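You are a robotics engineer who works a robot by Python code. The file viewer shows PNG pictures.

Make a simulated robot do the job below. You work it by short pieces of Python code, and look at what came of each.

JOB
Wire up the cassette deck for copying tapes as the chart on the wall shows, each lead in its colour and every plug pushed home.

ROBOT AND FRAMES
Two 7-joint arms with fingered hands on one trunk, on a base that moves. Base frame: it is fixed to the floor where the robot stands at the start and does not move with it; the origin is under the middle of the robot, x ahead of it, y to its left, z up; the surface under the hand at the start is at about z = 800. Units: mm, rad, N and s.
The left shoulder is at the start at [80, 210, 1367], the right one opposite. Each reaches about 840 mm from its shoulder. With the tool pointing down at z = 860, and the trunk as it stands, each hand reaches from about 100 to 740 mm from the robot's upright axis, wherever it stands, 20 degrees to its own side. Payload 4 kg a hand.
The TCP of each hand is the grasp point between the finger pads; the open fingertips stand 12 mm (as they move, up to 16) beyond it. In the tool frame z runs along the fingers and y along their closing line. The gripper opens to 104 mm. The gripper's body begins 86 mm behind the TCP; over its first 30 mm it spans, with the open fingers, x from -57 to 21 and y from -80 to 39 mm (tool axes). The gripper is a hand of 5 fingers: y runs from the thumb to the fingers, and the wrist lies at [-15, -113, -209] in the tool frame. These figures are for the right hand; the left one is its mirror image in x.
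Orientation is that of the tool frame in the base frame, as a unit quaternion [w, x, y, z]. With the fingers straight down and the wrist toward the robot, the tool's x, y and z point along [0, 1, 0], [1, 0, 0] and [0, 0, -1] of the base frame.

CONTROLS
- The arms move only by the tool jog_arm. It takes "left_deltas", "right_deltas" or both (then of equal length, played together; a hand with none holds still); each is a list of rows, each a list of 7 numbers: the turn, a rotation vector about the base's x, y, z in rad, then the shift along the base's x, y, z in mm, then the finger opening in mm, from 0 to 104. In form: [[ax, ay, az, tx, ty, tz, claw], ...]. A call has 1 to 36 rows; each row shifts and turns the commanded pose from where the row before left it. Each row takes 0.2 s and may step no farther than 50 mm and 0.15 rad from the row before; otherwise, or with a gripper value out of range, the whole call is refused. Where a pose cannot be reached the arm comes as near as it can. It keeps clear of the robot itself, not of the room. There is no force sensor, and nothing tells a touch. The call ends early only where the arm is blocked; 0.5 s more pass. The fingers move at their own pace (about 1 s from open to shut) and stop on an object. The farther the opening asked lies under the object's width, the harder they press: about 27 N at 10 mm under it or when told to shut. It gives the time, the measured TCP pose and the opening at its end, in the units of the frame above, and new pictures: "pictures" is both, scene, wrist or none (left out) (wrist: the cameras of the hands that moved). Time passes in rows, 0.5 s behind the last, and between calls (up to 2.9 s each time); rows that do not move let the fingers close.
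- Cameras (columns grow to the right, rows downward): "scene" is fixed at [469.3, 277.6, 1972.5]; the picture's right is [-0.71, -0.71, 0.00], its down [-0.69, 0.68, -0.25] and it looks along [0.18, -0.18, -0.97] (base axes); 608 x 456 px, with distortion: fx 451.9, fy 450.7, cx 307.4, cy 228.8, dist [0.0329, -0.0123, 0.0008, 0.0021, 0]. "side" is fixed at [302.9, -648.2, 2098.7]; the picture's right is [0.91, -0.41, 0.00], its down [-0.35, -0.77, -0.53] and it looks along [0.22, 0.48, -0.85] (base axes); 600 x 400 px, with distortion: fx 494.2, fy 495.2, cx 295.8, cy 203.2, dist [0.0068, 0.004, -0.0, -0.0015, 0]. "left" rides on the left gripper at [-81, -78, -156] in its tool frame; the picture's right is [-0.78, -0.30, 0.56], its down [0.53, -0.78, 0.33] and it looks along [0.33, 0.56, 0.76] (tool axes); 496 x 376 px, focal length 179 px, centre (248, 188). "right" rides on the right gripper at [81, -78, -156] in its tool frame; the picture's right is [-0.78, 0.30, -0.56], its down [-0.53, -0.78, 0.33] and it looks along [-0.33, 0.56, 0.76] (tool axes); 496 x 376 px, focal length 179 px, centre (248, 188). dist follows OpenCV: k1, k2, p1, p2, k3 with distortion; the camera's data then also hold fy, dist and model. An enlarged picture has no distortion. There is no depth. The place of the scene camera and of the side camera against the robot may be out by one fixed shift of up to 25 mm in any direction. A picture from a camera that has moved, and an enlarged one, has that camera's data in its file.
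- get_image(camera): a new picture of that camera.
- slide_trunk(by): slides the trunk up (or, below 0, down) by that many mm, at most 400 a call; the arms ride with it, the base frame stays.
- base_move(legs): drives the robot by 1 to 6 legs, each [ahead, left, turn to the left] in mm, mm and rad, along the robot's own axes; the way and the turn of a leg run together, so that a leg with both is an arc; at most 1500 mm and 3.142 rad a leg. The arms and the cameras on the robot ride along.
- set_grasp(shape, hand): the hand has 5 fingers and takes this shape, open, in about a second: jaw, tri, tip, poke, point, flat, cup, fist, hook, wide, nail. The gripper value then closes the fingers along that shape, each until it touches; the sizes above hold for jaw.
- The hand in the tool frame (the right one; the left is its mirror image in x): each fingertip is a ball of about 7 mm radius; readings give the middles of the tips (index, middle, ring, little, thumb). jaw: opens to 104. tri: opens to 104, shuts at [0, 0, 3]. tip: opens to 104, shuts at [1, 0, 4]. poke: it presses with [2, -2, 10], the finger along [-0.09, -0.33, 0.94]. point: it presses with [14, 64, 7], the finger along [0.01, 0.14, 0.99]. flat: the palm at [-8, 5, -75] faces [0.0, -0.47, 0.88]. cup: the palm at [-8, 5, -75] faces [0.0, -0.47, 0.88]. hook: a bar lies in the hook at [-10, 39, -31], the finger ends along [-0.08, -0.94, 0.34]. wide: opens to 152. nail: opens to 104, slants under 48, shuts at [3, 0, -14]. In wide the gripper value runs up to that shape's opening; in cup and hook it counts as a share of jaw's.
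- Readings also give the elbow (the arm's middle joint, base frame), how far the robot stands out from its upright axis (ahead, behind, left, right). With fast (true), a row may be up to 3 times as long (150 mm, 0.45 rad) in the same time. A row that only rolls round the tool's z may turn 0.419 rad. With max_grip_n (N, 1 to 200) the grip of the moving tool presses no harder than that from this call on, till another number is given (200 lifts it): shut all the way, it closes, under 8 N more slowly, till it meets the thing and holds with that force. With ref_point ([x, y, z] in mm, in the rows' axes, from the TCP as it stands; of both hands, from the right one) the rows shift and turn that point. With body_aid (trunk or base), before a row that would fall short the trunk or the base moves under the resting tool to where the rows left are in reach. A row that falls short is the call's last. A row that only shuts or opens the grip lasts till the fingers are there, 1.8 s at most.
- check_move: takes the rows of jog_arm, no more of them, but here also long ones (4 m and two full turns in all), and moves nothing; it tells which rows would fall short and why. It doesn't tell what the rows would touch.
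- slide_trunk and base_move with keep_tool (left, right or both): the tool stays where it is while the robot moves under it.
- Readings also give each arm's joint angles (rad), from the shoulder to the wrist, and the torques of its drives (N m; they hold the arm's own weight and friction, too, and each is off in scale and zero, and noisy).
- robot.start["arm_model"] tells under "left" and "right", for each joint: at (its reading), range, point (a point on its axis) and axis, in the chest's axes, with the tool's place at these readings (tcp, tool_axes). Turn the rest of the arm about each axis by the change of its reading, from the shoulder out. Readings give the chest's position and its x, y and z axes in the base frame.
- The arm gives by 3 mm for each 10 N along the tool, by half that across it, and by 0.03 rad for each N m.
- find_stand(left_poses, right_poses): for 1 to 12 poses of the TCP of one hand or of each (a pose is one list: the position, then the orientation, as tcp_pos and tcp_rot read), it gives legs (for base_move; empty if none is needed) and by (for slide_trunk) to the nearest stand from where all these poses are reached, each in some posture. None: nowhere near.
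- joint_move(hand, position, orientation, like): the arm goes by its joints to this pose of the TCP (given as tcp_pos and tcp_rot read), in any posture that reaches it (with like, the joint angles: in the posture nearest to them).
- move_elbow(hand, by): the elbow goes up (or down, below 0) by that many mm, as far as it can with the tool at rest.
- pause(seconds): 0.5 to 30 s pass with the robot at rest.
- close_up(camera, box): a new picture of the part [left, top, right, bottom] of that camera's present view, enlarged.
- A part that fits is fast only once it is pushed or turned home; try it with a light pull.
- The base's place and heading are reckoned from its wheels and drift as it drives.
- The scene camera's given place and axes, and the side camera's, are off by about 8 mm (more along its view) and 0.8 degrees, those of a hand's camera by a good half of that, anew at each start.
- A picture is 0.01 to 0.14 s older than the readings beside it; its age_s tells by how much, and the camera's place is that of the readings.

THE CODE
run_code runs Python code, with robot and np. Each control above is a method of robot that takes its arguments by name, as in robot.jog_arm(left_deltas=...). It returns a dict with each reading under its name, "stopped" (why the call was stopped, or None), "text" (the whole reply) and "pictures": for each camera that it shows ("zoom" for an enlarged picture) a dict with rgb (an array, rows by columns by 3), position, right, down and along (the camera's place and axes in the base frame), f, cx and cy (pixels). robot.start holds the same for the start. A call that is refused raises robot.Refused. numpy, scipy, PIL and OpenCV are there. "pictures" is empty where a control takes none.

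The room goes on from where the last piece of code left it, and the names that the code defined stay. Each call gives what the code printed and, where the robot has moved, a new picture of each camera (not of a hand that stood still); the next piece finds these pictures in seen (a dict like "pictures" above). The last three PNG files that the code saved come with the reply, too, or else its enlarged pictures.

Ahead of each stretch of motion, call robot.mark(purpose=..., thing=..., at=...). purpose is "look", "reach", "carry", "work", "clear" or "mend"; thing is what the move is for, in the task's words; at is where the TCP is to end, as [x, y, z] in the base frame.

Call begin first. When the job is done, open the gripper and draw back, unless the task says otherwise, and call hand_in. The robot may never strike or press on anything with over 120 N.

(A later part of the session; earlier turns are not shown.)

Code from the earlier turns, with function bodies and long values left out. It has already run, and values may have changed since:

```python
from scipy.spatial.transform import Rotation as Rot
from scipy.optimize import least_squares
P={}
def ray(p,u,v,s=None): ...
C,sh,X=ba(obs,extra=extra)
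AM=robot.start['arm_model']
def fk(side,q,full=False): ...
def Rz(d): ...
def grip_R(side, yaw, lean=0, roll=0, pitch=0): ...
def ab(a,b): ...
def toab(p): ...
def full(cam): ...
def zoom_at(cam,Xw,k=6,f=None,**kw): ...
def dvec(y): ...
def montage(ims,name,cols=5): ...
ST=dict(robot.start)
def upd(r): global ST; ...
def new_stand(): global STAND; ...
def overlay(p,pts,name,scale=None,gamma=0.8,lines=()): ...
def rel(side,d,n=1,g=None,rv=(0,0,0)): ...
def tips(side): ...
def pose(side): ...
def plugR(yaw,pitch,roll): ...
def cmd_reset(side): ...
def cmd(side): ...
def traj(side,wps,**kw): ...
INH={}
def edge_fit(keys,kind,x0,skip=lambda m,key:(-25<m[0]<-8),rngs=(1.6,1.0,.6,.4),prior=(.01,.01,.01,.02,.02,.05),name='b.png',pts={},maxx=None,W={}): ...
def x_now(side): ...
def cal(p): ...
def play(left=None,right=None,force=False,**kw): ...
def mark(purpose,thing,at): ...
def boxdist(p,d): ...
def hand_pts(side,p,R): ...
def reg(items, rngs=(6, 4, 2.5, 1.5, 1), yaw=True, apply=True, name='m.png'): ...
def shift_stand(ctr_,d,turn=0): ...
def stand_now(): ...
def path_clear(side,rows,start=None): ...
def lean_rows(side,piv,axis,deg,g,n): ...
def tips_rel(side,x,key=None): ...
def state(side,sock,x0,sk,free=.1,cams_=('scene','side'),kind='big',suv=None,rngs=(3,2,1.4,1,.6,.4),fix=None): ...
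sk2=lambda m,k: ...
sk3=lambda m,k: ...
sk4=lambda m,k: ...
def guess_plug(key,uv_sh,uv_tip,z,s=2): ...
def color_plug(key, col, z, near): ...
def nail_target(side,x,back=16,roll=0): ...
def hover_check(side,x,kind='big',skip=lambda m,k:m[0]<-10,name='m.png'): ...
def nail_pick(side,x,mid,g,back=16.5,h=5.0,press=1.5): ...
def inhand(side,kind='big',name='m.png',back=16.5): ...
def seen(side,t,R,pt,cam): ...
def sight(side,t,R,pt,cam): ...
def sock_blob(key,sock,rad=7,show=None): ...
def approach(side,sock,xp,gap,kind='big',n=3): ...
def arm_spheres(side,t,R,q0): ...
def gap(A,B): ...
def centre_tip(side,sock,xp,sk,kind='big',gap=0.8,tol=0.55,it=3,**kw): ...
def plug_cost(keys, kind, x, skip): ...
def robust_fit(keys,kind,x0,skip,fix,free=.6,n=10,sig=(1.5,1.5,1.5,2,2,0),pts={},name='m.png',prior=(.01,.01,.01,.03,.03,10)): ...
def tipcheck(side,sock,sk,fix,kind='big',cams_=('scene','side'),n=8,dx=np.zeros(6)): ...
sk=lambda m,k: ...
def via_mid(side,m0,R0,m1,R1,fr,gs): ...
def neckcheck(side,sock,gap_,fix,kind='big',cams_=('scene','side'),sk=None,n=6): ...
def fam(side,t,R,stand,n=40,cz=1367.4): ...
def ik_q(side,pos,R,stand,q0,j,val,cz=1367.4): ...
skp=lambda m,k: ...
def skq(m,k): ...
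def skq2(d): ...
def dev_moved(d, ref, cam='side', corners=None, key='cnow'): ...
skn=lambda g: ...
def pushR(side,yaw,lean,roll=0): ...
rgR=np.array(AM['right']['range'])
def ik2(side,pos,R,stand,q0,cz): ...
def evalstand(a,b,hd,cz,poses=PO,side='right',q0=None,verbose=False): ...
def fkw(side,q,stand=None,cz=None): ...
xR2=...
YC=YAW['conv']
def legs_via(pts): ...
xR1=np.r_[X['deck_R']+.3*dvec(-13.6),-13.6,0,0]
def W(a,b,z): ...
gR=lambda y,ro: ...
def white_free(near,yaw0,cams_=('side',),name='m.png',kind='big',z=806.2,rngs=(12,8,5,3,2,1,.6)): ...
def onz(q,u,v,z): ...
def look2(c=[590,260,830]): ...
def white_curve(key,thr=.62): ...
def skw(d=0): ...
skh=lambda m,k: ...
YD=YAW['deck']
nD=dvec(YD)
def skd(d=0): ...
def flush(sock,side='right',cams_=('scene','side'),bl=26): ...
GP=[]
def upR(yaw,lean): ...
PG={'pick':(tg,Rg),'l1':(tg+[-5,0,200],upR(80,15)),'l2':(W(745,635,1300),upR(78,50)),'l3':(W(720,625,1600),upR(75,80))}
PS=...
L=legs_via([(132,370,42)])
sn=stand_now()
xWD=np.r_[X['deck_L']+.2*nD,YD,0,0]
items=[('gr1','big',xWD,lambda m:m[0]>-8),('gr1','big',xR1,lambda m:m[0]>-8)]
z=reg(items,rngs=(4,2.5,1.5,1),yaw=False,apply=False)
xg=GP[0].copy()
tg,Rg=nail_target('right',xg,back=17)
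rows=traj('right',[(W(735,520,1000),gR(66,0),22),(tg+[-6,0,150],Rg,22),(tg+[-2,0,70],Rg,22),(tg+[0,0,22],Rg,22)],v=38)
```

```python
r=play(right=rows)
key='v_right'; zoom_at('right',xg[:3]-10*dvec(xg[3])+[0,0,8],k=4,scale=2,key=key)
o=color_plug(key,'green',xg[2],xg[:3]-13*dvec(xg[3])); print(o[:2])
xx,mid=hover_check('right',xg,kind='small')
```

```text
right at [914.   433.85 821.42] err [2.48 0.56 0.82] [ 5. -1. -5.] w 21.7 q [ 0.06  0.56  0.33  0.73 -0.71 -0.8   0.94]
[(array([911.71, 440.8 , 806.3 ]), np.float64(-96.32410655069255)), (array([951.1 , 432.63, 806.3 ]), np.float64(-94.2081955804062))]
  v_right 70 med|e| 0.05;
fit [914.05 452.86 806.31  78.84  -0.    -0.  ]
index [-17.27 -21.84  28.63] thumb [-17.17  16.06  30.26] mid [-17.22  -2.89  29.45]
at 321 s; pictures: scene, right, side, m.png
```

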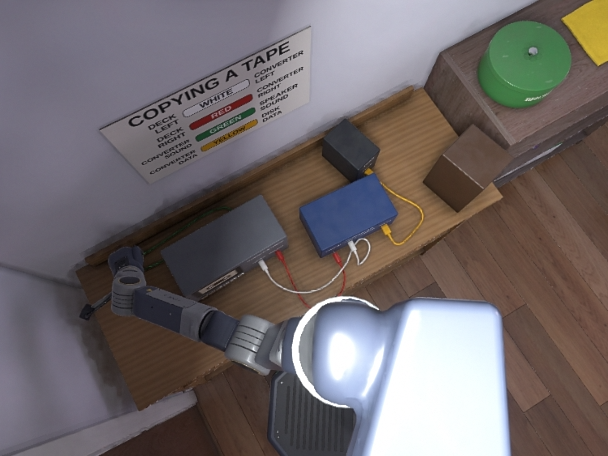

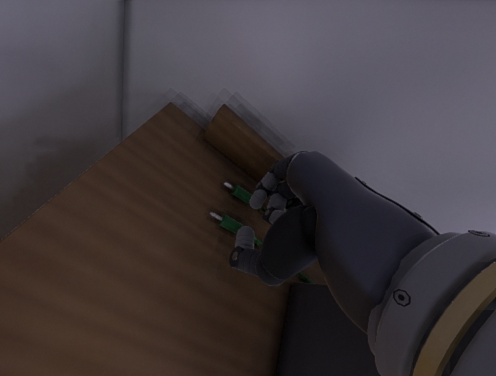

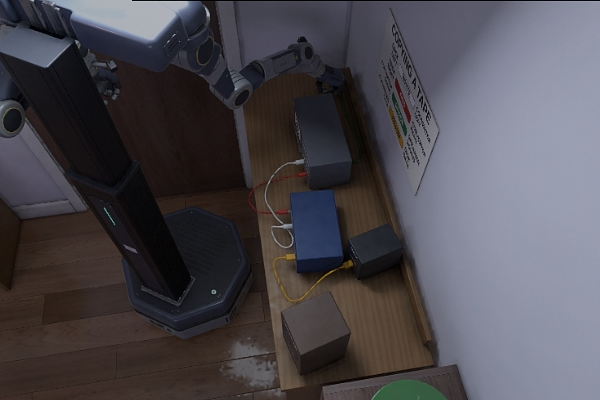

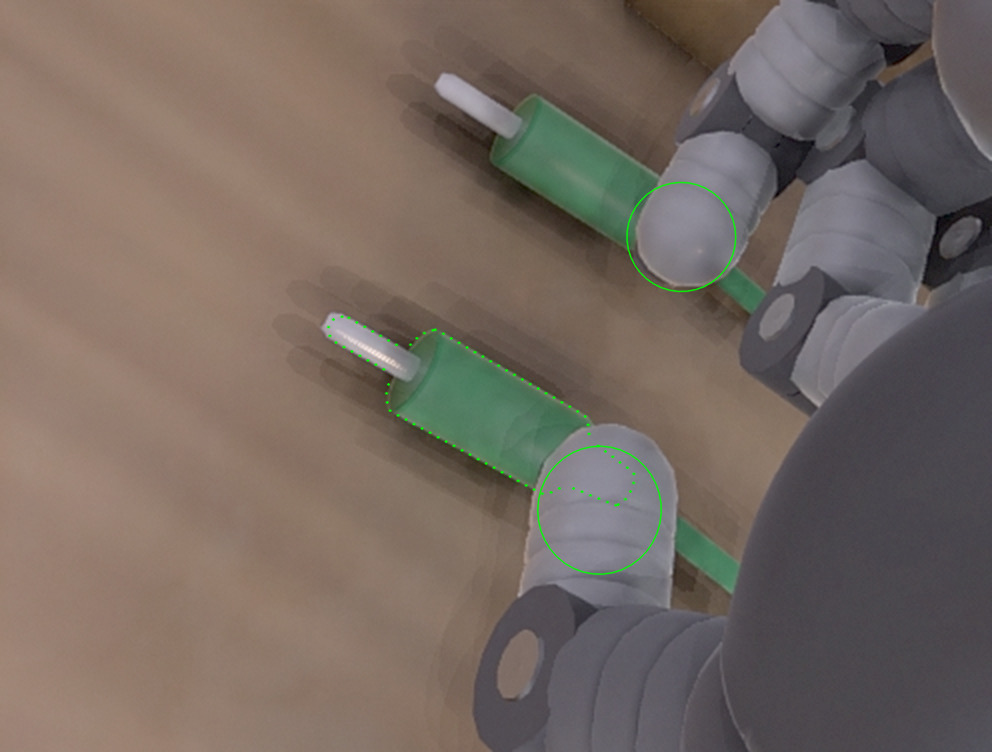

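```python
e=nail_pick('right',xx,mid,21,back=17,h=5.0,press=1.6)
xx2,m2=hover_check('right',xx,kind='small',skip=lambda m,k:m[0]<-8)
```

```text
right at [908.09 433.89 794.84] err [-1.08 -0.42  0.04] [-4.  0.  3.] w 21.7 q [ 0.08  0.57  0.31  0.61 -0.78 -0.72  1.03]
stands above its aim by -0.1
  v_right 64 med|e| 0.08;
fit [914.12 452.77 806.32  78.68  -0.01  -0.  ]
index [-17.61 -16.7    1.07] thumb [-17.47  21.4    3.83] mid [-17.54   2.35   2.45]
at 323 s; pictures: scene, right, side, m.png
```

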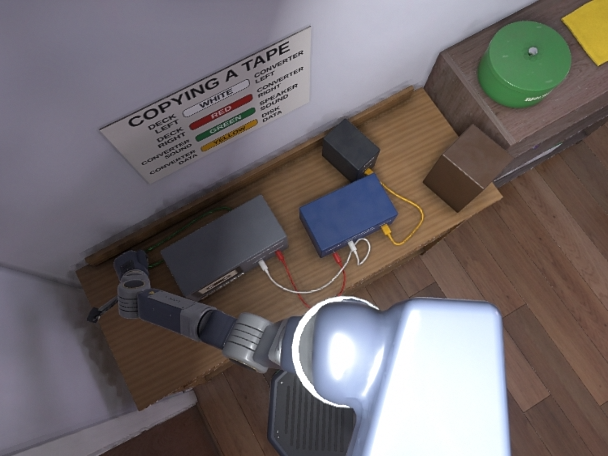

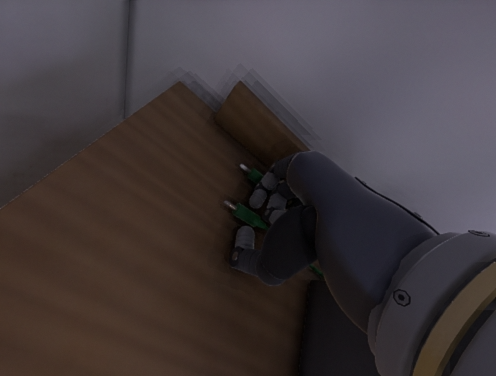

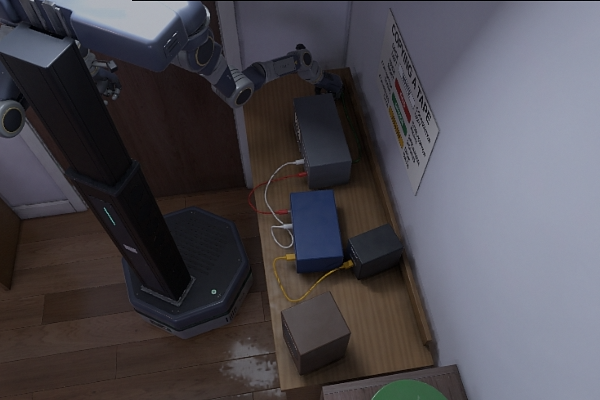

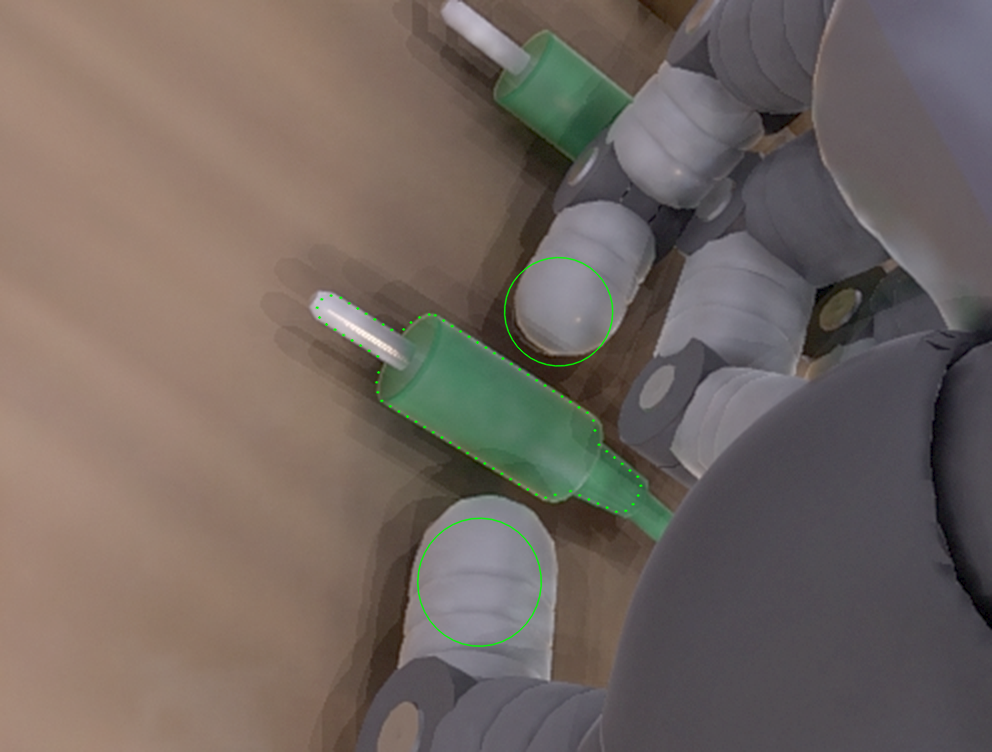

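```python
play(right=rel('right',Rz(xx2[3])@np.array([0,-1.7,.3]),1,g=20),blend=0)
play(right=rel('right',[0,0,0],1,g=0),max_grip_n=5,blend=0)
mark('carry','green plug to speaker SOUND',PS['spk'][0])
play(right=rel('right',[0,0,24],3,g=0),blend=0.3)
xi=inhand('right','small')
```

```text
right at [910.48 433.81 795.84] err [-0.35 -0.16  0.74] [-3.  0.  3.] w 20.7 q [ 0.08  0.58  0.31  0.6  -0.78 -0.72  1.02]
right at [910.71 433.95 795.84] err [-0.12 -0.02  0.74] [-3.  0.  3.] w 7.0 q [ 0.08  0.58  0.31  0.6  -0.78 -0.72  1.02]
right at [910.06 433.69 818.7 ] err [-0.77 -0.29 -0.4 ] [-4.  1.  3.] w 6.6 q [ 0.06  0.55  0.32  0.73 -0.71 -0.8   0.94]
  v_right 74 med|e| 0.05;
fit [912.37 453.03 829.42  75.81  -8.1    0.  ]
index [-16.96 -12.54   0.17] thumb [-18.4   10.43   1.31] mid [-17.68  -1.05   0.74]
in hand [ 20.69  -2.26 -11.67] w 6.6
at 326 s; pictures: scene, right, side, m.png
```

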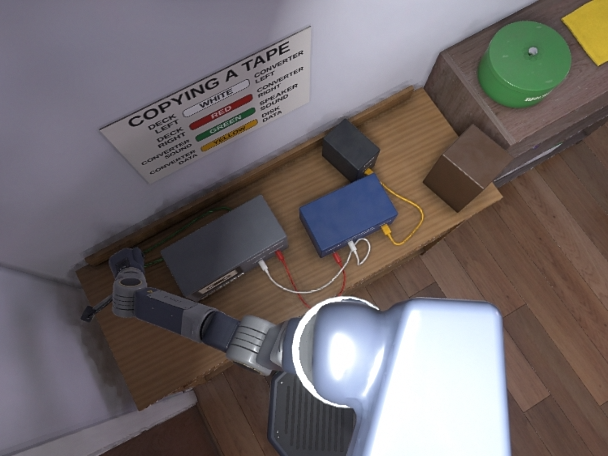

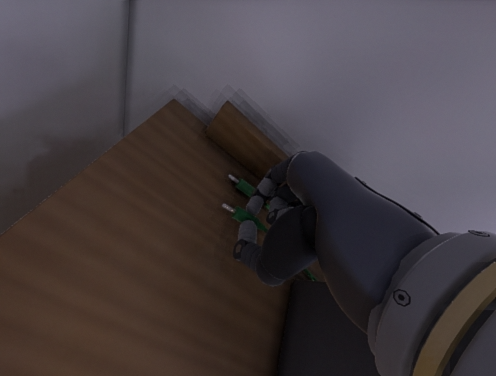

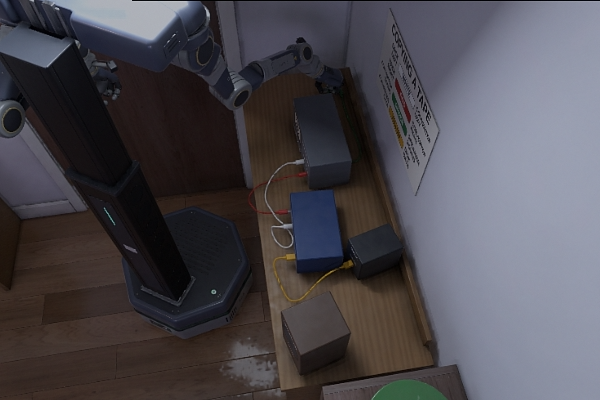

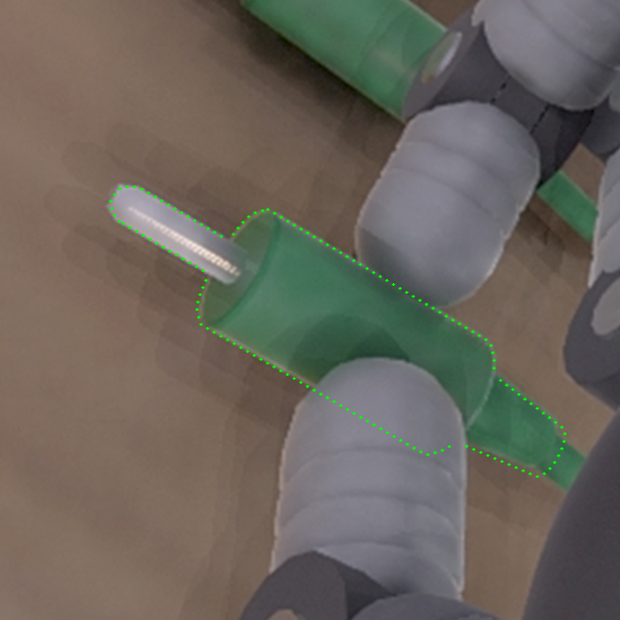

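```python
wps=[(W(768,648,950),upR(78,4),0),(W(757,642,1160),upR(78,32),0),(W(752,638,1400),upR(76,64),0)]
rows=traj('right',wps,v=38,w=.12); path_clear('right',rows); r=play(right=rows,max_grip_n=6)
zoom_at('side',W(780,560,900),k=2.5,key='a1'); zoom_at('scene',W(780,560,810),k=3,key='a2'); 
montage([overlay(P[k],{},None,scale=1.3,gamma=.5) for k in('a1','a2')],'m.png',2)
```

```text
clearance {'deck': 49, 'wall': 37, 'lwall': 30} q [-0.31  1.71  1.24  1.83 -0.6  -1.57  0.01]
right at [ 887.76  428.67 1399.2 ] err [-0.02 -0.72 -0.8 ] [ 0.  3. -1.] w 4.8 q [ 0.1   1.12  0.59  1.86  0.05 -1.78  0.71]
at 332 s; pictures: scene, right, side, m.png
```

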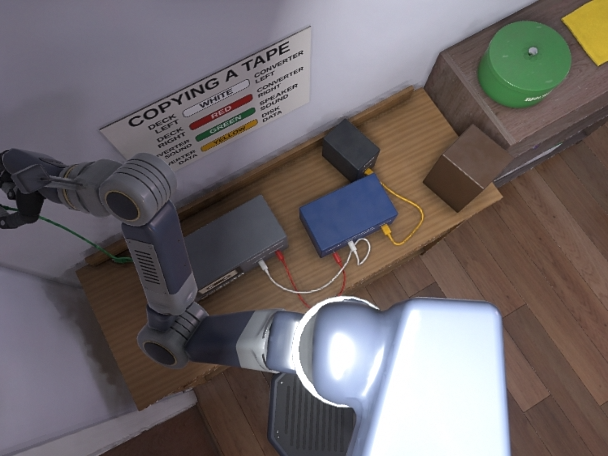

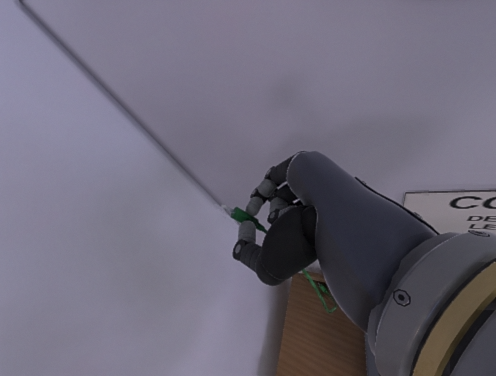

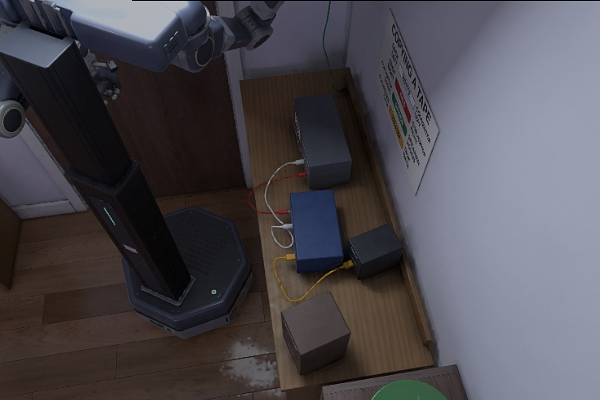

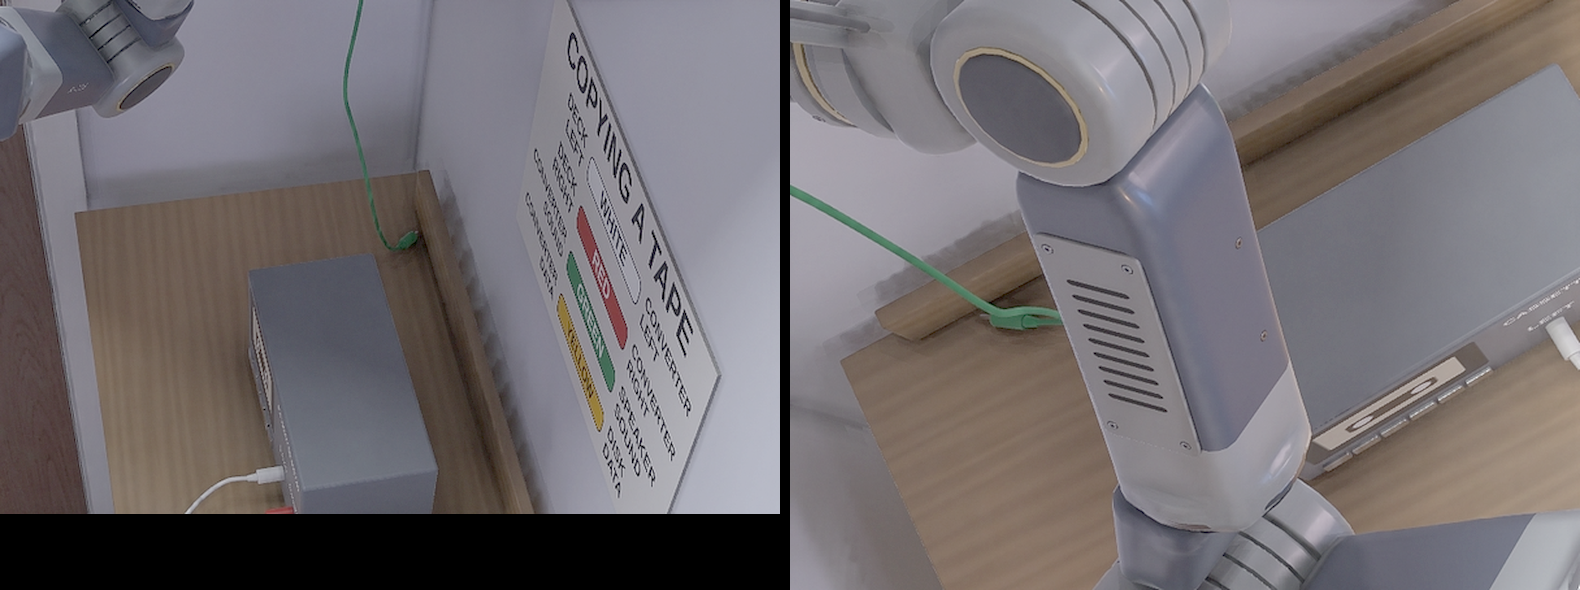

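```python
def inhand2(side,kind,name='m.png',n=6):
    x0=x_now(side); key='v_'+side; zoom_at(side,x0[:3],k=4,scale=2,key=key); t_,R_=pose(side)
    x=edge_fit([key],kind,x0,skip=lambda m,k:m[0]<-33 or -24<m[0]<-10,prior=(.05,.05,.05,.02,.02,3),name=name,rngs=(3,2,1,.6,.4))
    Rp=plugR(*x[3:]); T_=tips(side); print('tips in plug frame',[(Rp.T@(T_[i]-x[:3])).round(1) for i in(0,4)])
    print('shoulder in tool',R_.T@(x[:3]-t_),'axis in tool',(R_.T@Rp[:,0]).round(2),'w',ST[side+'_gripper_width'],'tips',np.array(ST[side+'_fingertips'])[[0,4]]); return x
print(INH['right'][0],INH['right'][1][:,0])
xi=inhand2('right','small')
```

```text
[ 20.69  -2.26 -11.67] [0.99 0.05 0.14]
  v_right 78 med|e| 0.03;
fit [ 888.47  430.64 1418.82   69.59   53.62    4.82]
tips in plug frame [array([-14.9,  -9. ,   3.7]), array([-17.8,  11.8,   5.8])]
shoulder in tool [18.96 -0.7  -6.81] axis in tool [0.98 0.06 0.18] w 4.8 tips [[  4.4   7.3 -13.2]
 [  3.2 -13.6 -15.5]]
at 332 s; pictures: m.png
```

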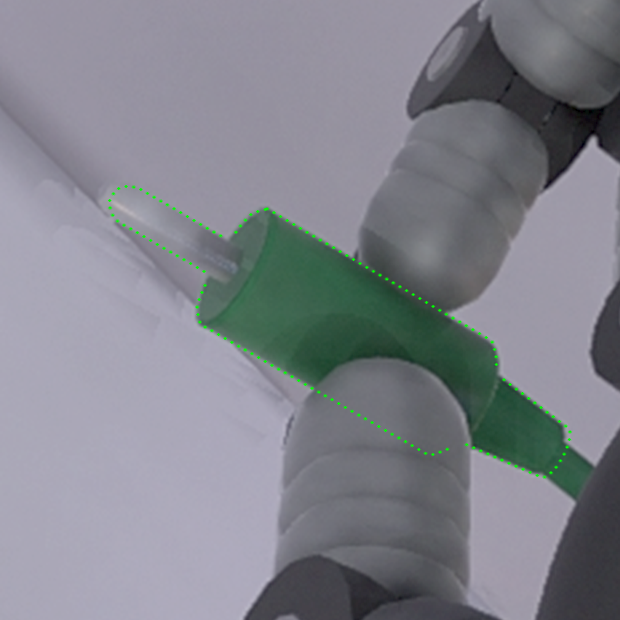

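```python
wps=[(W(752,640,1500),upR(76,74),0),(W(735,635,1625),upR(76,82),0)]
rows=traj('right',wps,v=24,w=.1); path_clear('right',rows); r=play(right=rows)
zoom_at('side',W(760,600,950),k=2.5,key='a1'); zoom_at('scene',W(740,640,950),k=2.5,key='a2'); 
montage([overlay(P[k],{},None,scale=1.3,gamma=.5) for k in('a1','a2')],'m.png',2)
```

```text
clearance {'wall': 57} q [ 1.05  1.63 -0.42  1.55  0.99 -1.35  1.76]
right at [ 870.36  431.92 1624.64] err [-0.23  1.17 -0.36] [ 5. -2. -5.] w 4.7 q [ 0.13  1.67  0.5   1.59 -0.04 -1.8   0.98]
at 337 s; pictures: scene, right, side, m.png
```

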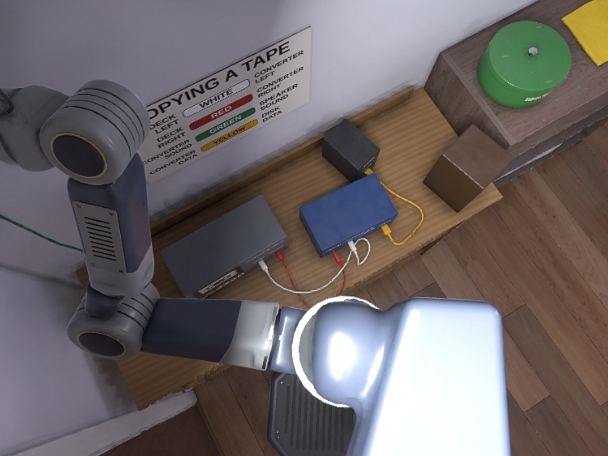

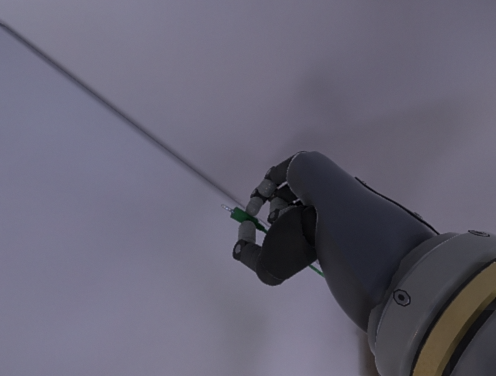

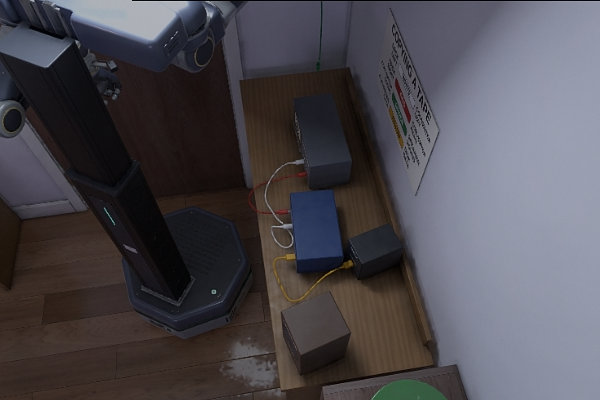

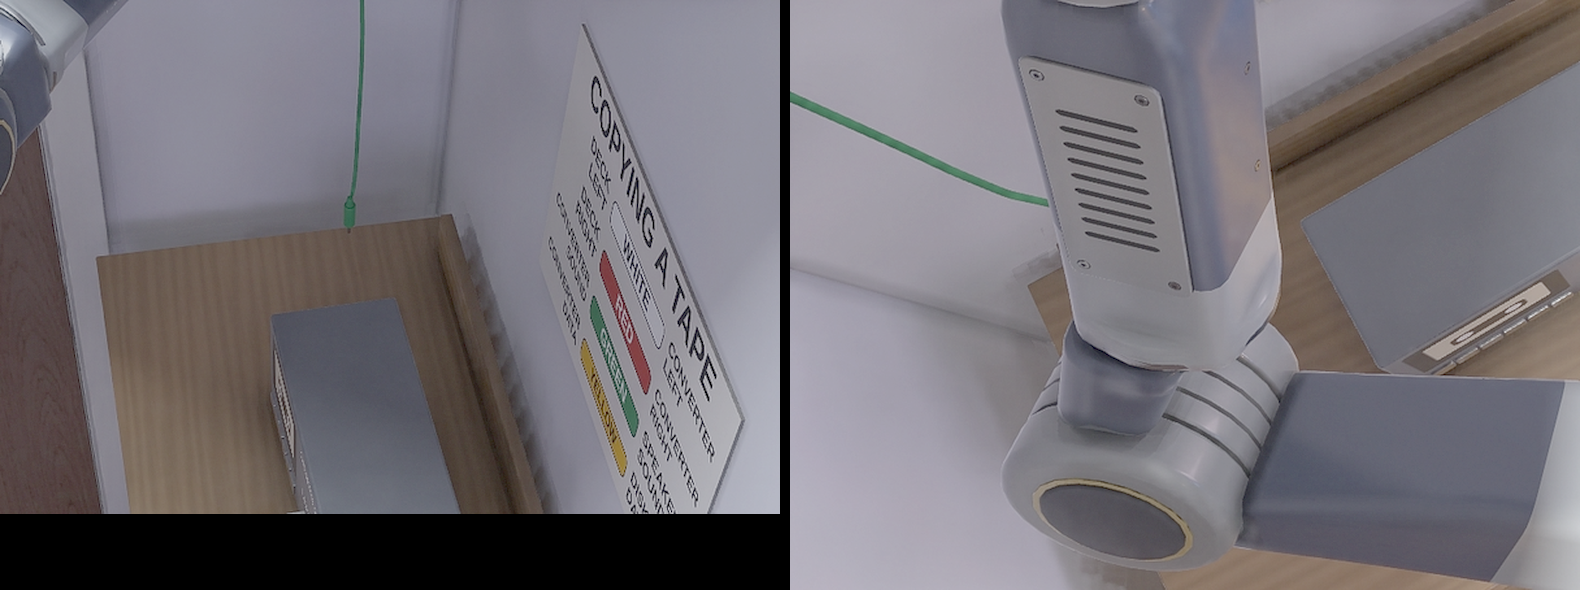

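```python
q=cal(P['a1']); a,d=ray(q,349/1.3,233/1.3,1); hxy=pose('right')[0][:2]
s=((hxy-a[:2])@d[:2])/(d[:2]@d[:2]); p=a+s*d; print('tip',p,toab(p),'miss',np.linalg.norm(p[:2]-hxy))
PS2={k:v for k,v in PS.items() if k!='mid'}; PS2['lay']=(W(660,140,1580),upR(50,82))
sn=stand_now(); hl=Rz(-sn[2])@(pose('right')[0]-[sn[0],sn[1],0]); print(hl)
for s in[(78,128,0),(70,130,10),(60,130,15),(50,140,20),(70,150,15),(60,100,15),(50,100,20)]:
    w,dm=evalstand(*s,1367,PS2,q0=[-.3,.2,0,1.5,-.4,-1.4,1.6]); print(s,round(w,2),round(dm),'hand ends',toab(np.r_[ab(*s[:2])[:2],0]+Rz(s[2])@hl).round())
evalstand(60,130,15,1367,PS2,q0=[-.3,.2,0,1.5,-.4,-1.4,1.6],verbose=True)
```

```text
tip [862.09 435.88 931.77] [725.49 637.84] miss 9.630550506254536
[ 551.28 -361.87 1624.35]
(78, 128, 0) 0.25 214 hand ends [702. -84.]
(70, 130, 10) 0.24 210 hand ends [722.  29.]
(60, 130, 15) 0.25 207 hand ends [718.  87.]
(50, 140, 20) 0.27 206 hand ends [709. 154.]
(70, 150, 15) 0.24 210 hand ends [728. 107.]
(60, 100, 15) 0.24 206 hand ends [718.  57.]
(50, 100, 20) 0.25 212 hand ends [709. 114.]
lay [ 0.65  1.42 -0.17  1.86  0.6  -1.71  1.71] e 0.0 el [ 312. -390. 1304.] wr [ 291. -314. 1594.]
spk [-0.09 -0.5   0.52  1.52 -0.86 -1.    1.96] e 0.0 el [ -79. -213. 1112.] wr [ 164. -343.  991.]
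pick2 [-0.24  0.21  0.21  1.38 -0.63 -1.3   1.15] e 0.0 el [ 123. -195. 1070.] wr [ 422. -187. 1097.]
convS [-0.47  0.19  0.47  1.27 -0.54 -1.76  2.16] e 0.0 el [ 111. -184. 1069.] wr [ 411. -182. 1049.]
pushR [-0.68  0.47  0.71  0.97 -0.73 -1.72  2.28] e 0.0 el [ 167. -122. 1093.] wr [ 463.  -97. 1046.]
at 341 s; pictures: none, as the robot has not moved
```

```python
t0,R0=cmd('right'); play(right=traj('right',[(t0+Rz(-14.5)@np.array([-12,-10,28]),upR(74,84),0)],v=20,w=.1))
L=legs_via([(52,142,19)]); print(L)
r=upd(robot.base_move(legs=L)); new_stand(); cmd_reset('left'); cmd_reset('right'); sn=stand_now(); print(sn,toab(sn[:2]+[0]),toab(pose('right')[0]),pose('right')[0][2],ST['right_gripper_width'])
zoom_at('side',W(660,150,950),k=2.5,key='a1'); zoom_at('scene',W(660,150,950),k=2.5,key='a2'); 
montage([overlay(P[k],{},None,scale=1.3,gamma=.5) for k in('a1','a2')],'m.png',2)
```

```text
right at [ 855.54  425.96 1652.11] err [-0.86  1.54 -0.78] [-4.  4.  1.] w 4.7 q [ 0.13  1.74  0.46  1.57 -0.08 -1.82  1.04]
[[-220.77971258729508, -110.34194765496329, -0.4032774680677148]]
[np.float64(88.6963688327566), np.float64(117.4578083104106), np.float64(17.411615922863405)] [ 56.46 135.92] [694.74 126.72] 1652.727240861119 5.5
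at 350 s; pictures: scene, right, left, side, m.png
```

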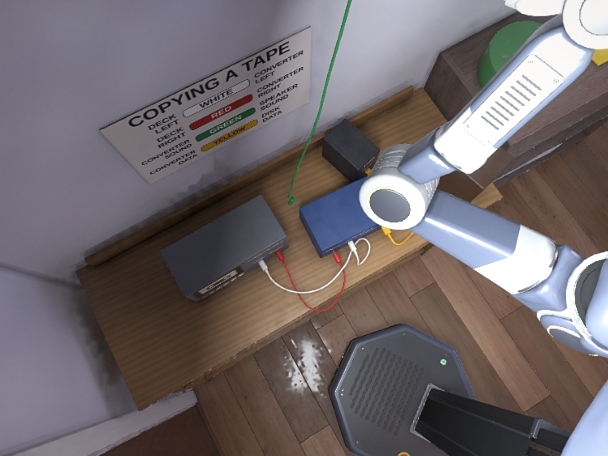

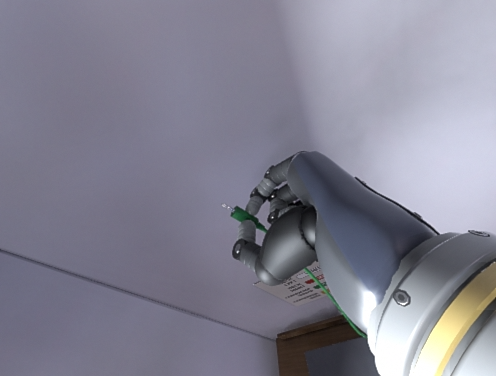

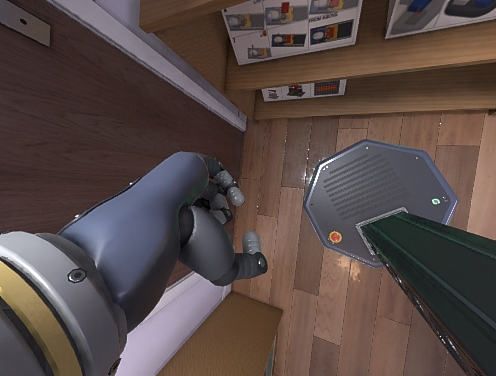

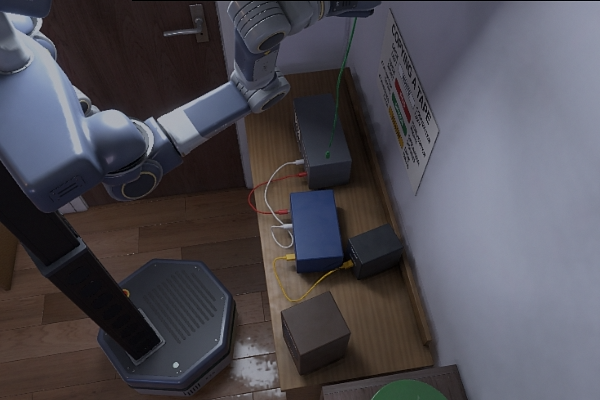

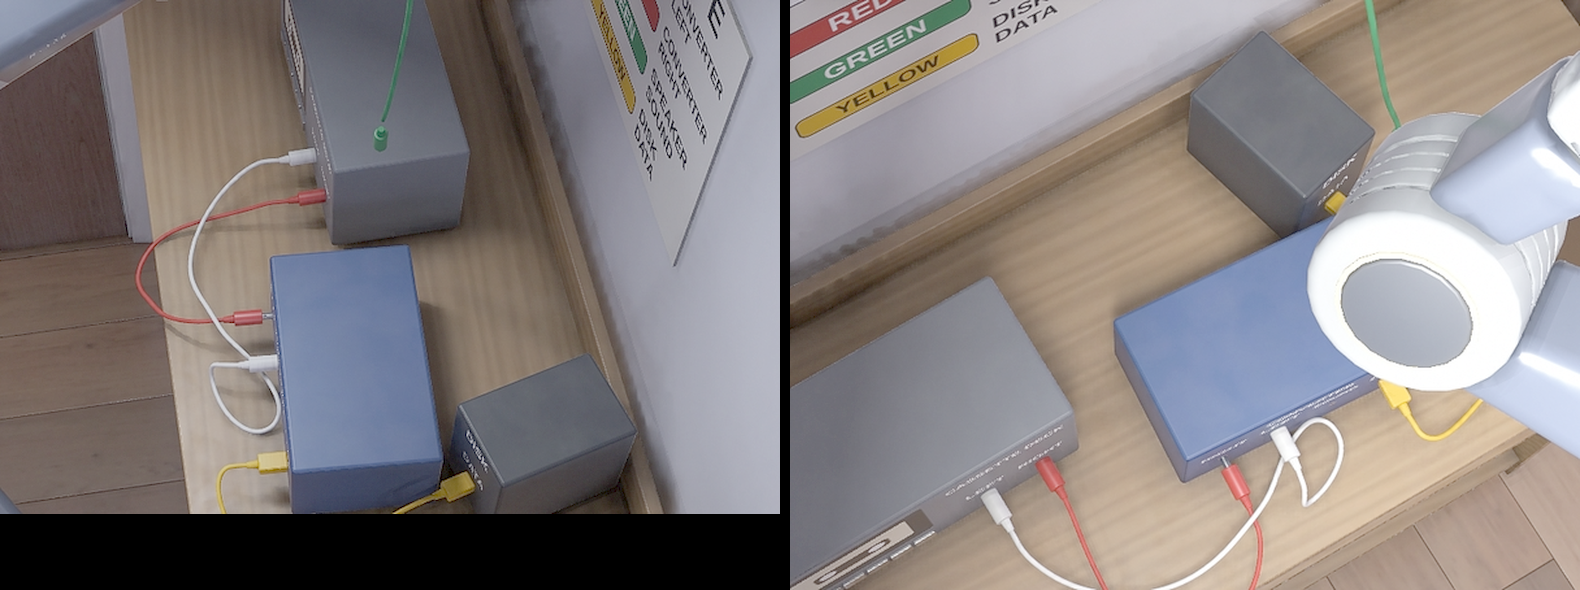

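```python
def green_end(r,cam,zz):
    p=r['pictures'][cam]; im=p['rgb'].astype(float); R_,G_,B_=im.transpose(2,0,1); m=((G_>1.35*R_)&(G_>1.08*B_)&(G_>35)).astype(np.uint8)
    return m
tr=[]
qs=cal(full('side')); 
for i in range(14):
    r=robot.get_image(camera='side'); p=r['pictures']['side']; m=green_end(r,'side',0); m[:, :280]=0; m[:,385:]=0; m[300:]=0
    v,u=np.nonzero(m); j=v.argmax(); uu=u[v>=v.max()-2].mean(); w=onz(qs,uu,v.max(),965)
    tr.append((r.get('time_s'),*toab(w))); 
print(np.array(tr,float).round(2)); print(r['text'][:300])
```

```text
[[   nan 669.23 173.9 ]
 [   nan 721.79 242.37]
 [   nan 690.22  77.89]
 [   nan 661.66 121.57]
 [   nan 716.51 243.27]
 [   nan 693.74  93.32]
 [   nan 665.31 127.53]
 [   nan 713.86 232.9 ]
 [   nan 710.02 123.21]
 [   nan 664.45 101.54]
 [   nan 700.33 213.82]
 [   nan 711.63 136.24]
 [   nan 664.45 101.54]
 [   nan 695.16 204.13]]
taken
at 360 s; pictures: none, as the robot has not moved
```

```python
def gRl(yaw,lean,roll=0): return grip_R('right',yaw,lean,roll)
path={'p0':(W(640,120,1600),gRl(52,84)),'p1':(W(640,80,1530),gRl(52,78)),'p2':(W(645,-30,1400),gRl(48,62)),'p3':(W(635,-80,1250),gRl(35,42)),'p4':(W(585,-85,1080),gRl(12,22)),'p5':(W(490,-110,950),gRl(0,13,-6)),'p6':(W(415,-190,885),gRl(0,11,-14)),'p7':(W(400,-250,850),gRl(0,11,-18))}
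sn=stand_now(); q=np.array(ST['right_joint angles']); print(q,cmd('right')[0])
for k,(t,R) in path.items():
    q,e,el,wr=ik2('right',t,R,sn,q,1367.4); H=hand_pts('right',t,R)
    print(k,q.round(2),round(e,1),'el',toab(el).round(),el[2].round(),'spk',round(min(boxdist(h,'spk')-r for h,r in H)),'conv',round(min(boxdist(h,'conv')-r for h,r in H)))
rows=traj('right',[(t,R,0) for t,R in path.values()],v=40,w=.13); print(len(rows)); print(robot.check_move(right_deltas=rows[:36])['text'][:500]); print(toab(X['spk_S']))
```

```text
[ 0.13  1.74  0.46  1.57 -0.08 -1.81  1.04] [ 703.48  -51.57 1653.7 ]
p0 [-0.35  1.95  0.81  1.87 -0.63 -1.83  0.46] 0.0 el [398. 233.] 1466.0 spk 588 conv 659
p1 [-0.3   1.99  0.99  1.98 -0.73 -1.89  0.14] 0.0 el [405. 221.] 1481.0 spk 519 conv 595
p2 [ 0.04  2.01  1.34  2.   -0.89 -1.9  -0.43] 0.0 el [463. 153.] 1490.0 spk 385 conv 487
p3 [-0.02  1.72  1.52  2.16 -0.79 -1.57 -0.64] 0.0 el [474. 178.] 1412.0 spk 252 conv 367
p4 [-0.65  0.73  1.7   2.19 -0.63 -1.22  0.35] 0.0 el [289. 197.] 1147.0 spk 103 conv 204
p5 [-0.9   0.97  2.41  2.04 -0.7  -0.49  0.43] 0.0 el [251. 256.] 1211.0 spk 28 conv 120
p6 [-0.53  0.84  2.57  1.86 -0.   -0.38 -0.44] 31.1 el [336. 214.] 1181.0 spk 57 conv 162
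p7 [-0.05  0.74  2.57  1.66  0.69 -0.6  -1.34] 23.6 el [406. 132.] 1158.0 spk 64 conv 168
28
every row is in reach
right fingertips at the last pose, as now bent (base frame): [[337.0, -343.0, 866.0], [315.0, -321.0, 903.0], [298.0, -318.0, 906.0], [285.0, -316.0, 907.0], [335.0, -323.0, 861.0]]
[ 492.14 -234.13]
at 364 s; pictures: scene, side
```

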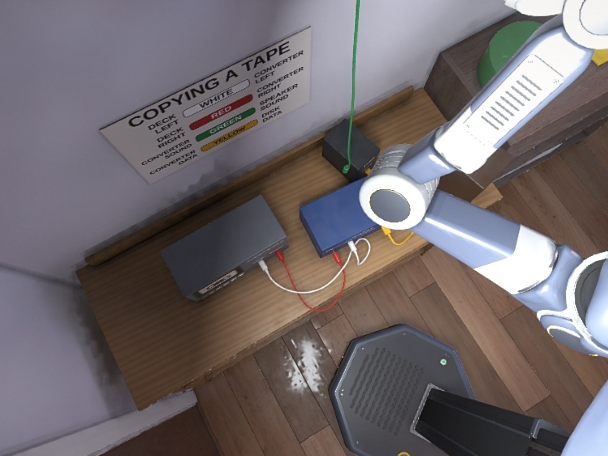

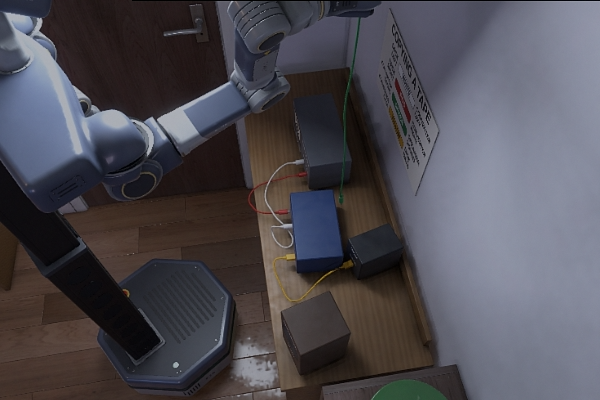

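```python
mark('carry','green lead, its free plug onto the converter top',W(632,92,1580))
rows=traj('right',[(W(645,100,1625),gRl(52,84),0),(W(633,93,1582),gRl(52,83),0)],n=10)
r=play(right=rows)
ims=[]
for i in range(3):
    zoom_at('side',W(625,110,900),k=4,key='a1'); ims.append(overlay(P['a1'],{},None,scale=1,gamma=.55))
zoom_at('scene',W(625,110,900),k=4,key='a2'); ims.append(overlay(P['a2'],{},None,scale=1,gamma=.55)); montage(ims,'m.png',2)
```

```text
right at [ 636.69  -67.93 1581.62] err [ 0.57  0.53 -0.38] [-1. -1.  1.] w 5.4 q [-0.14  1.85  0.78  1.92 -0.45 -2.01  0.53]
at 372 s; pictures: scene, right, side, m.png
```

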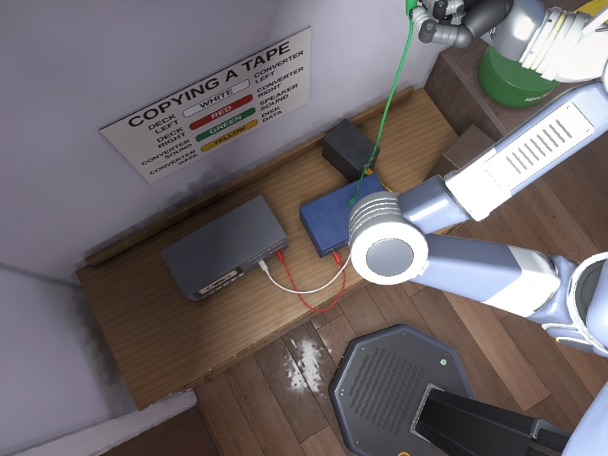

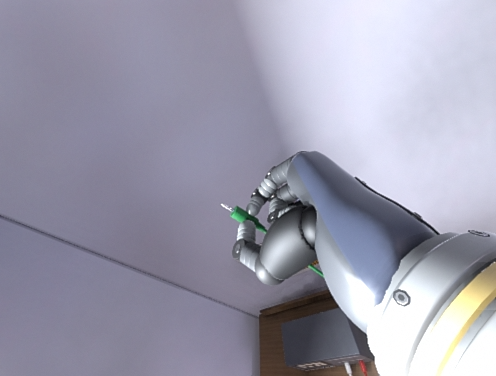

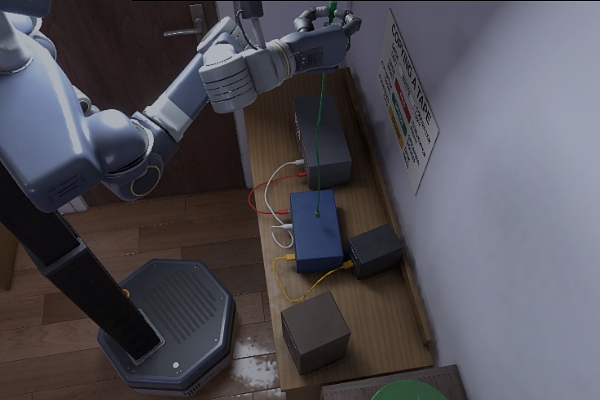

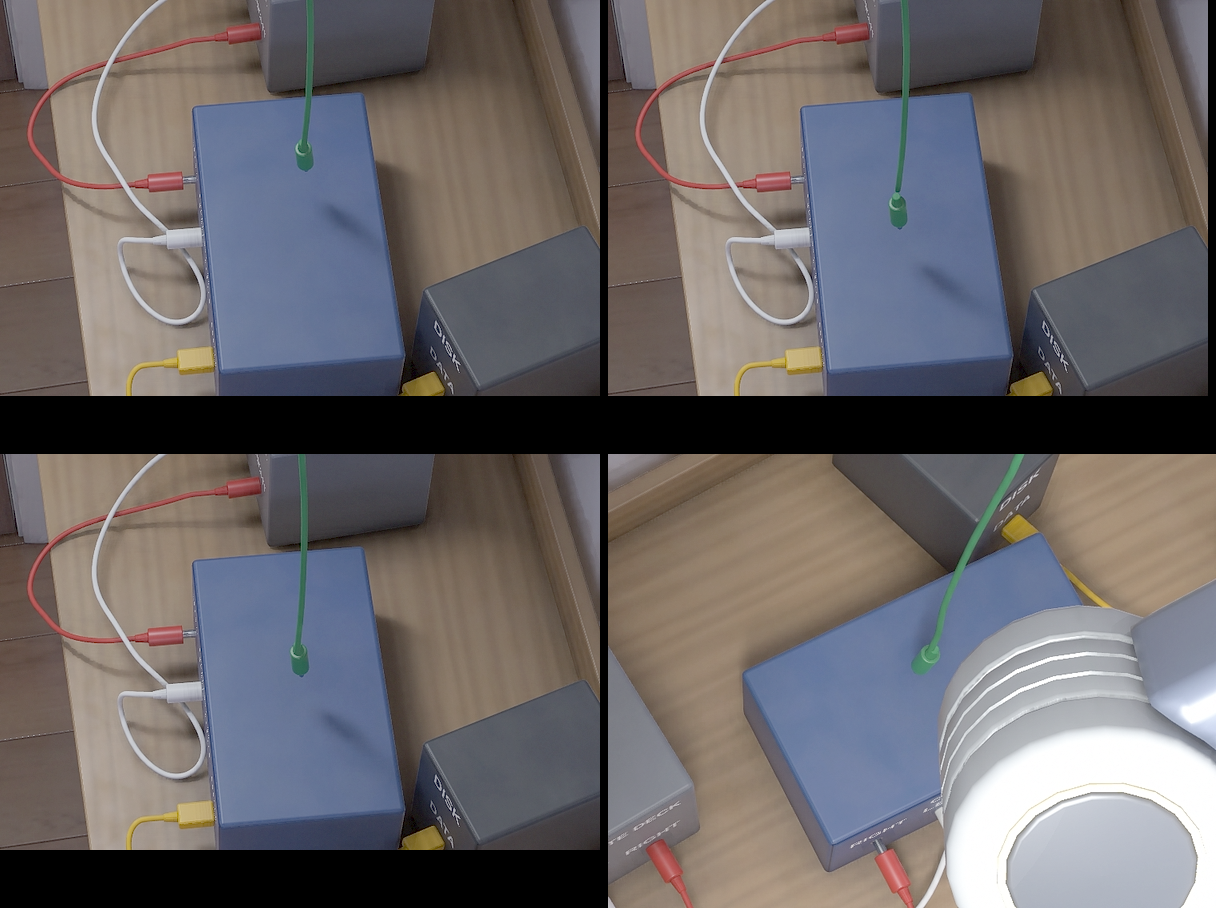

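```python
a,d=ray(cal(P['a1']),302,205,1); b,e=ray(cal(P['a2']),918-608,672-454,1); s=np.linalg.lstsq(np.c_[d,-e],b-a,rcond=None)[0]; p=(a+s[0]*d+b+s[1]*e)/2; print(toab(p),p[2])
hz=cmd('right')[0][2]-(p[2]-12-890); print('touch at',hz); off=toab(p)-toab(cmd('right')[0]); print(off)
tp_=np.array([628,140])-off
wps=[(W(tp_[0],tp_[1],hz+3),gRl(52,83),0),(W(tp_[0],tp_[1]-22,hz-22),gRl(52,81),0),(W(tp_[0]+5,tp_[1]-90,hz-80),gRl(52,76),0),(W(645,-20,hz-150),gRl(50,66),0)]
rows=traj('right',wps,v=14,w=.08); print(len(rows)); r=play(right=rows)
zoom_at('side',W(625,60,900),k=3.5,key='a1'); zoom_at('scene',W(625,60,900),k=3.5,key='a2'); montage([overlay(P[k],{},None,scale=1.3,gamma=.55) for k in('a1','a2')],'m.png',2)
```

```text
[626.63 105.08] 902.0805831609275
touch at 1581.8043656065465
[-6.5  11.88]
20
Traceback (most recent call last):
  File "code246", line 5, in <module>
    rows=traj('right',wps,v=14,w=.08); print(len(rows)); r=play(right=rows)
                                                           ~~~~^^^^^^^^^^^^
  File "code45", line 12, in play
    if 'every row is in reach' not in t: raise RuntimeError(t)
                                         ^^^^^^^^^^^^^^^^^^^^^
RuntimeError: right hand would fall short: row 14, 15, 16, 17 (row 14: the arm would meet the robot's body; short by 11.0 mm and 0.017 rad; another posture of the arm reaches the last pose; with body_aid the robot looks for a place from which the rows are in reach)
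right fingertips at the last pose, as now bent (base frame): [[628.0, -189.0, 1441.0], [591.0, -219.0, 1449.0], [581.0, -228.0, 1436.0], [574.0, -233.0, 1427.0], [610.0, -178.0, 1441.0]]
at 376 s; pictures: scene, side
```

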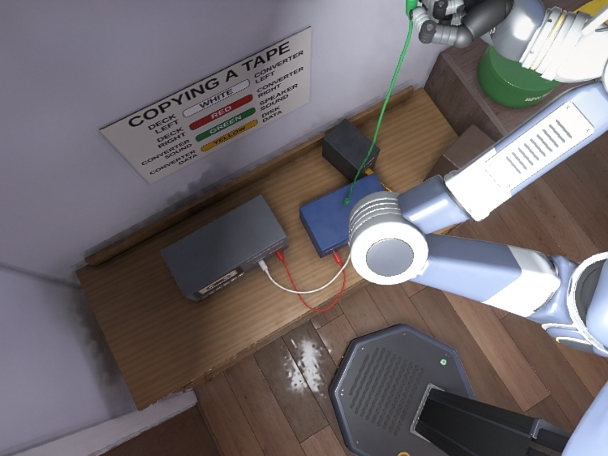

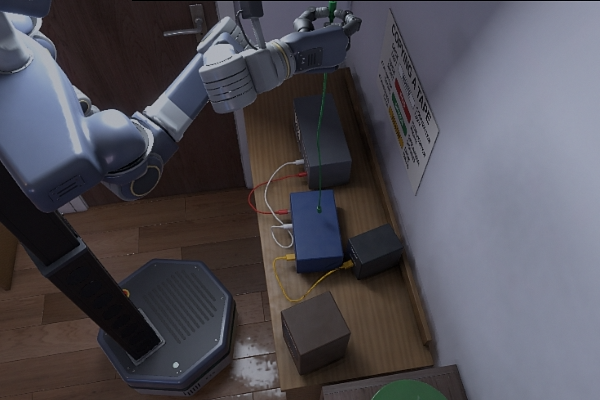

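```python
def ik3(side,pos,R,stand,q0,cz=1367.4):
    Rb=Rz(stand[2]); o=np.array([stand[0],stand[1],cz])+Rb@np.array([3.2,0,0]); pc=Rb.T@(np.array(pos)-o); Rc=Rb.T@R; rg=np.array(AM[side]['range']); q0=np.array(q0,float); sg=1 if side=='right' else -1
    def f(q):
        p,Rr,pts,ax=fk(side,q,True); el=pts[3]
        return np.r_[(p-pc),200*Rot.from_matrix(Rr@Rc.T).as_rotvec(),0.05*(q-q0),((q-rg.mean(1))/(rg[:,1]-rg[:,0])*2)**5*1.5,max(0,sg*el[1]+150)*.02,max(0,230-np.hypot(*el[:2]))*.02]
    s=least_squares(f,np.clip(q0,rg[:,0]+.02,rg[:,1]-.02),bounds=(rg[:,0],rg[:,1]),max_nfev=30); p,Rr,pts,ax=fk(side,s.x,True)
    return s.x,np.linalg.norm(s.fun[:6]),pts[3]+[3,0,cz]
pts_=[(632,128,1570),(635,60,1500),(640,-20,1420),(635,-70,1280),(600,-85,1130),(520,-100,1000)]
for p in pts_:
    out=[]
    for yw in(-40,-15,10,35,60,85):
        for ln in(10,35,60,85,105):
            q,e,el=ik3('right',W(*p),gRl(yw,ln),sn,[.3,1,0,1.8,0,-1.3,.8]); m=np.minimum(q-rgR[:,0],rgR[:,1]-q).min()-e/10
            out.append(m if el[1]<-120 else min(m,-0.01))
    print(p); print(np.array(out).reshape(6,5).T.round(2))
```

```text
(632, 128, 1570)
[[-7.16 -3.23 -0.35 -0.01 -2.66 -0.  ]
 [-1.25 -0.01 -0.01 -0.01  0.09  0.16]
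 [-0.01 -0.01 -0.01 -0.01  0.34  0.24]
 [ 0.14  0.28  0.31  0.12  0.16  0.24]
 [ 0.35  0.58  0.46  0.34  0.45  0.43]]
(635, 60, 1500)
[[-2.26 -0.01 -0.01 -0.01  0.06  0.14]
 [-0.01 -0.01 -0.01 -0.01  0.28  0.3 ]
 [ 0.08  0.16  0.16  0.09  0.45  0.39]
 [ 0.3   0.44  0.31  0.15  0.3   0.46]
 [ 0.52  0.51  0.24  0.22  0.47  0.47]]
(640, -20, 1420)
[[0.05 0.15 0.21 0.23 0.22 0.3 ]
 [0.13 0.21 0.24 0.24 0.25 0.26]
 [0.27 0.35 0.19 0.13 0.38 0.29]
 [0.51 0.32 0.14 0.3  0.46 0.44]
 [0.56 0.34 0.16 0.28 0.58 0.5 ]]
(635, -70, 1280)
[[0.25 0.31 0.24 0.19 0.22 0.21]
 [0.26 0.35 0.17 0.06 0.22 0.26]
 [0.41 0.29 0.19 0.36 0.33 0.28]
 [0.57 0.28 0.18 0.42 0.44 0.3 ]
 [0.12 0.05 0.36 0.54 0.59 0.34]]
(600, -85, 1130)
[[ 0.26  0.31  0.31  0.24  0.16  0.13]
 [ 0.29  0.36  0.28  0.36  0.28  0.19]
 [ 0.3   0.35  0.28  0.46  0.33  0.18]
 [ 0.05 -0.01  0.38  0.58  0.35  0.18]
 [-5.21 -5.87  0.57  0.32  0.42  0.16]]
(520, -100, 1000)
[[  0.17   0.19   0.41   0.37   0.44   0.36]
 [  0.18   0.44   0.38   0.44   0.47   0.13]
 [  0.09   0.16   0.33   0.37   0.31   0.05]
 [ -5.58  -0.01   0.37   0.33   0.19   0.01]
 [-11.79   0.65   0.53   0.16   0.12  -0.  ]]
at 376 s; pictures: none, as the robot has not moved
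```

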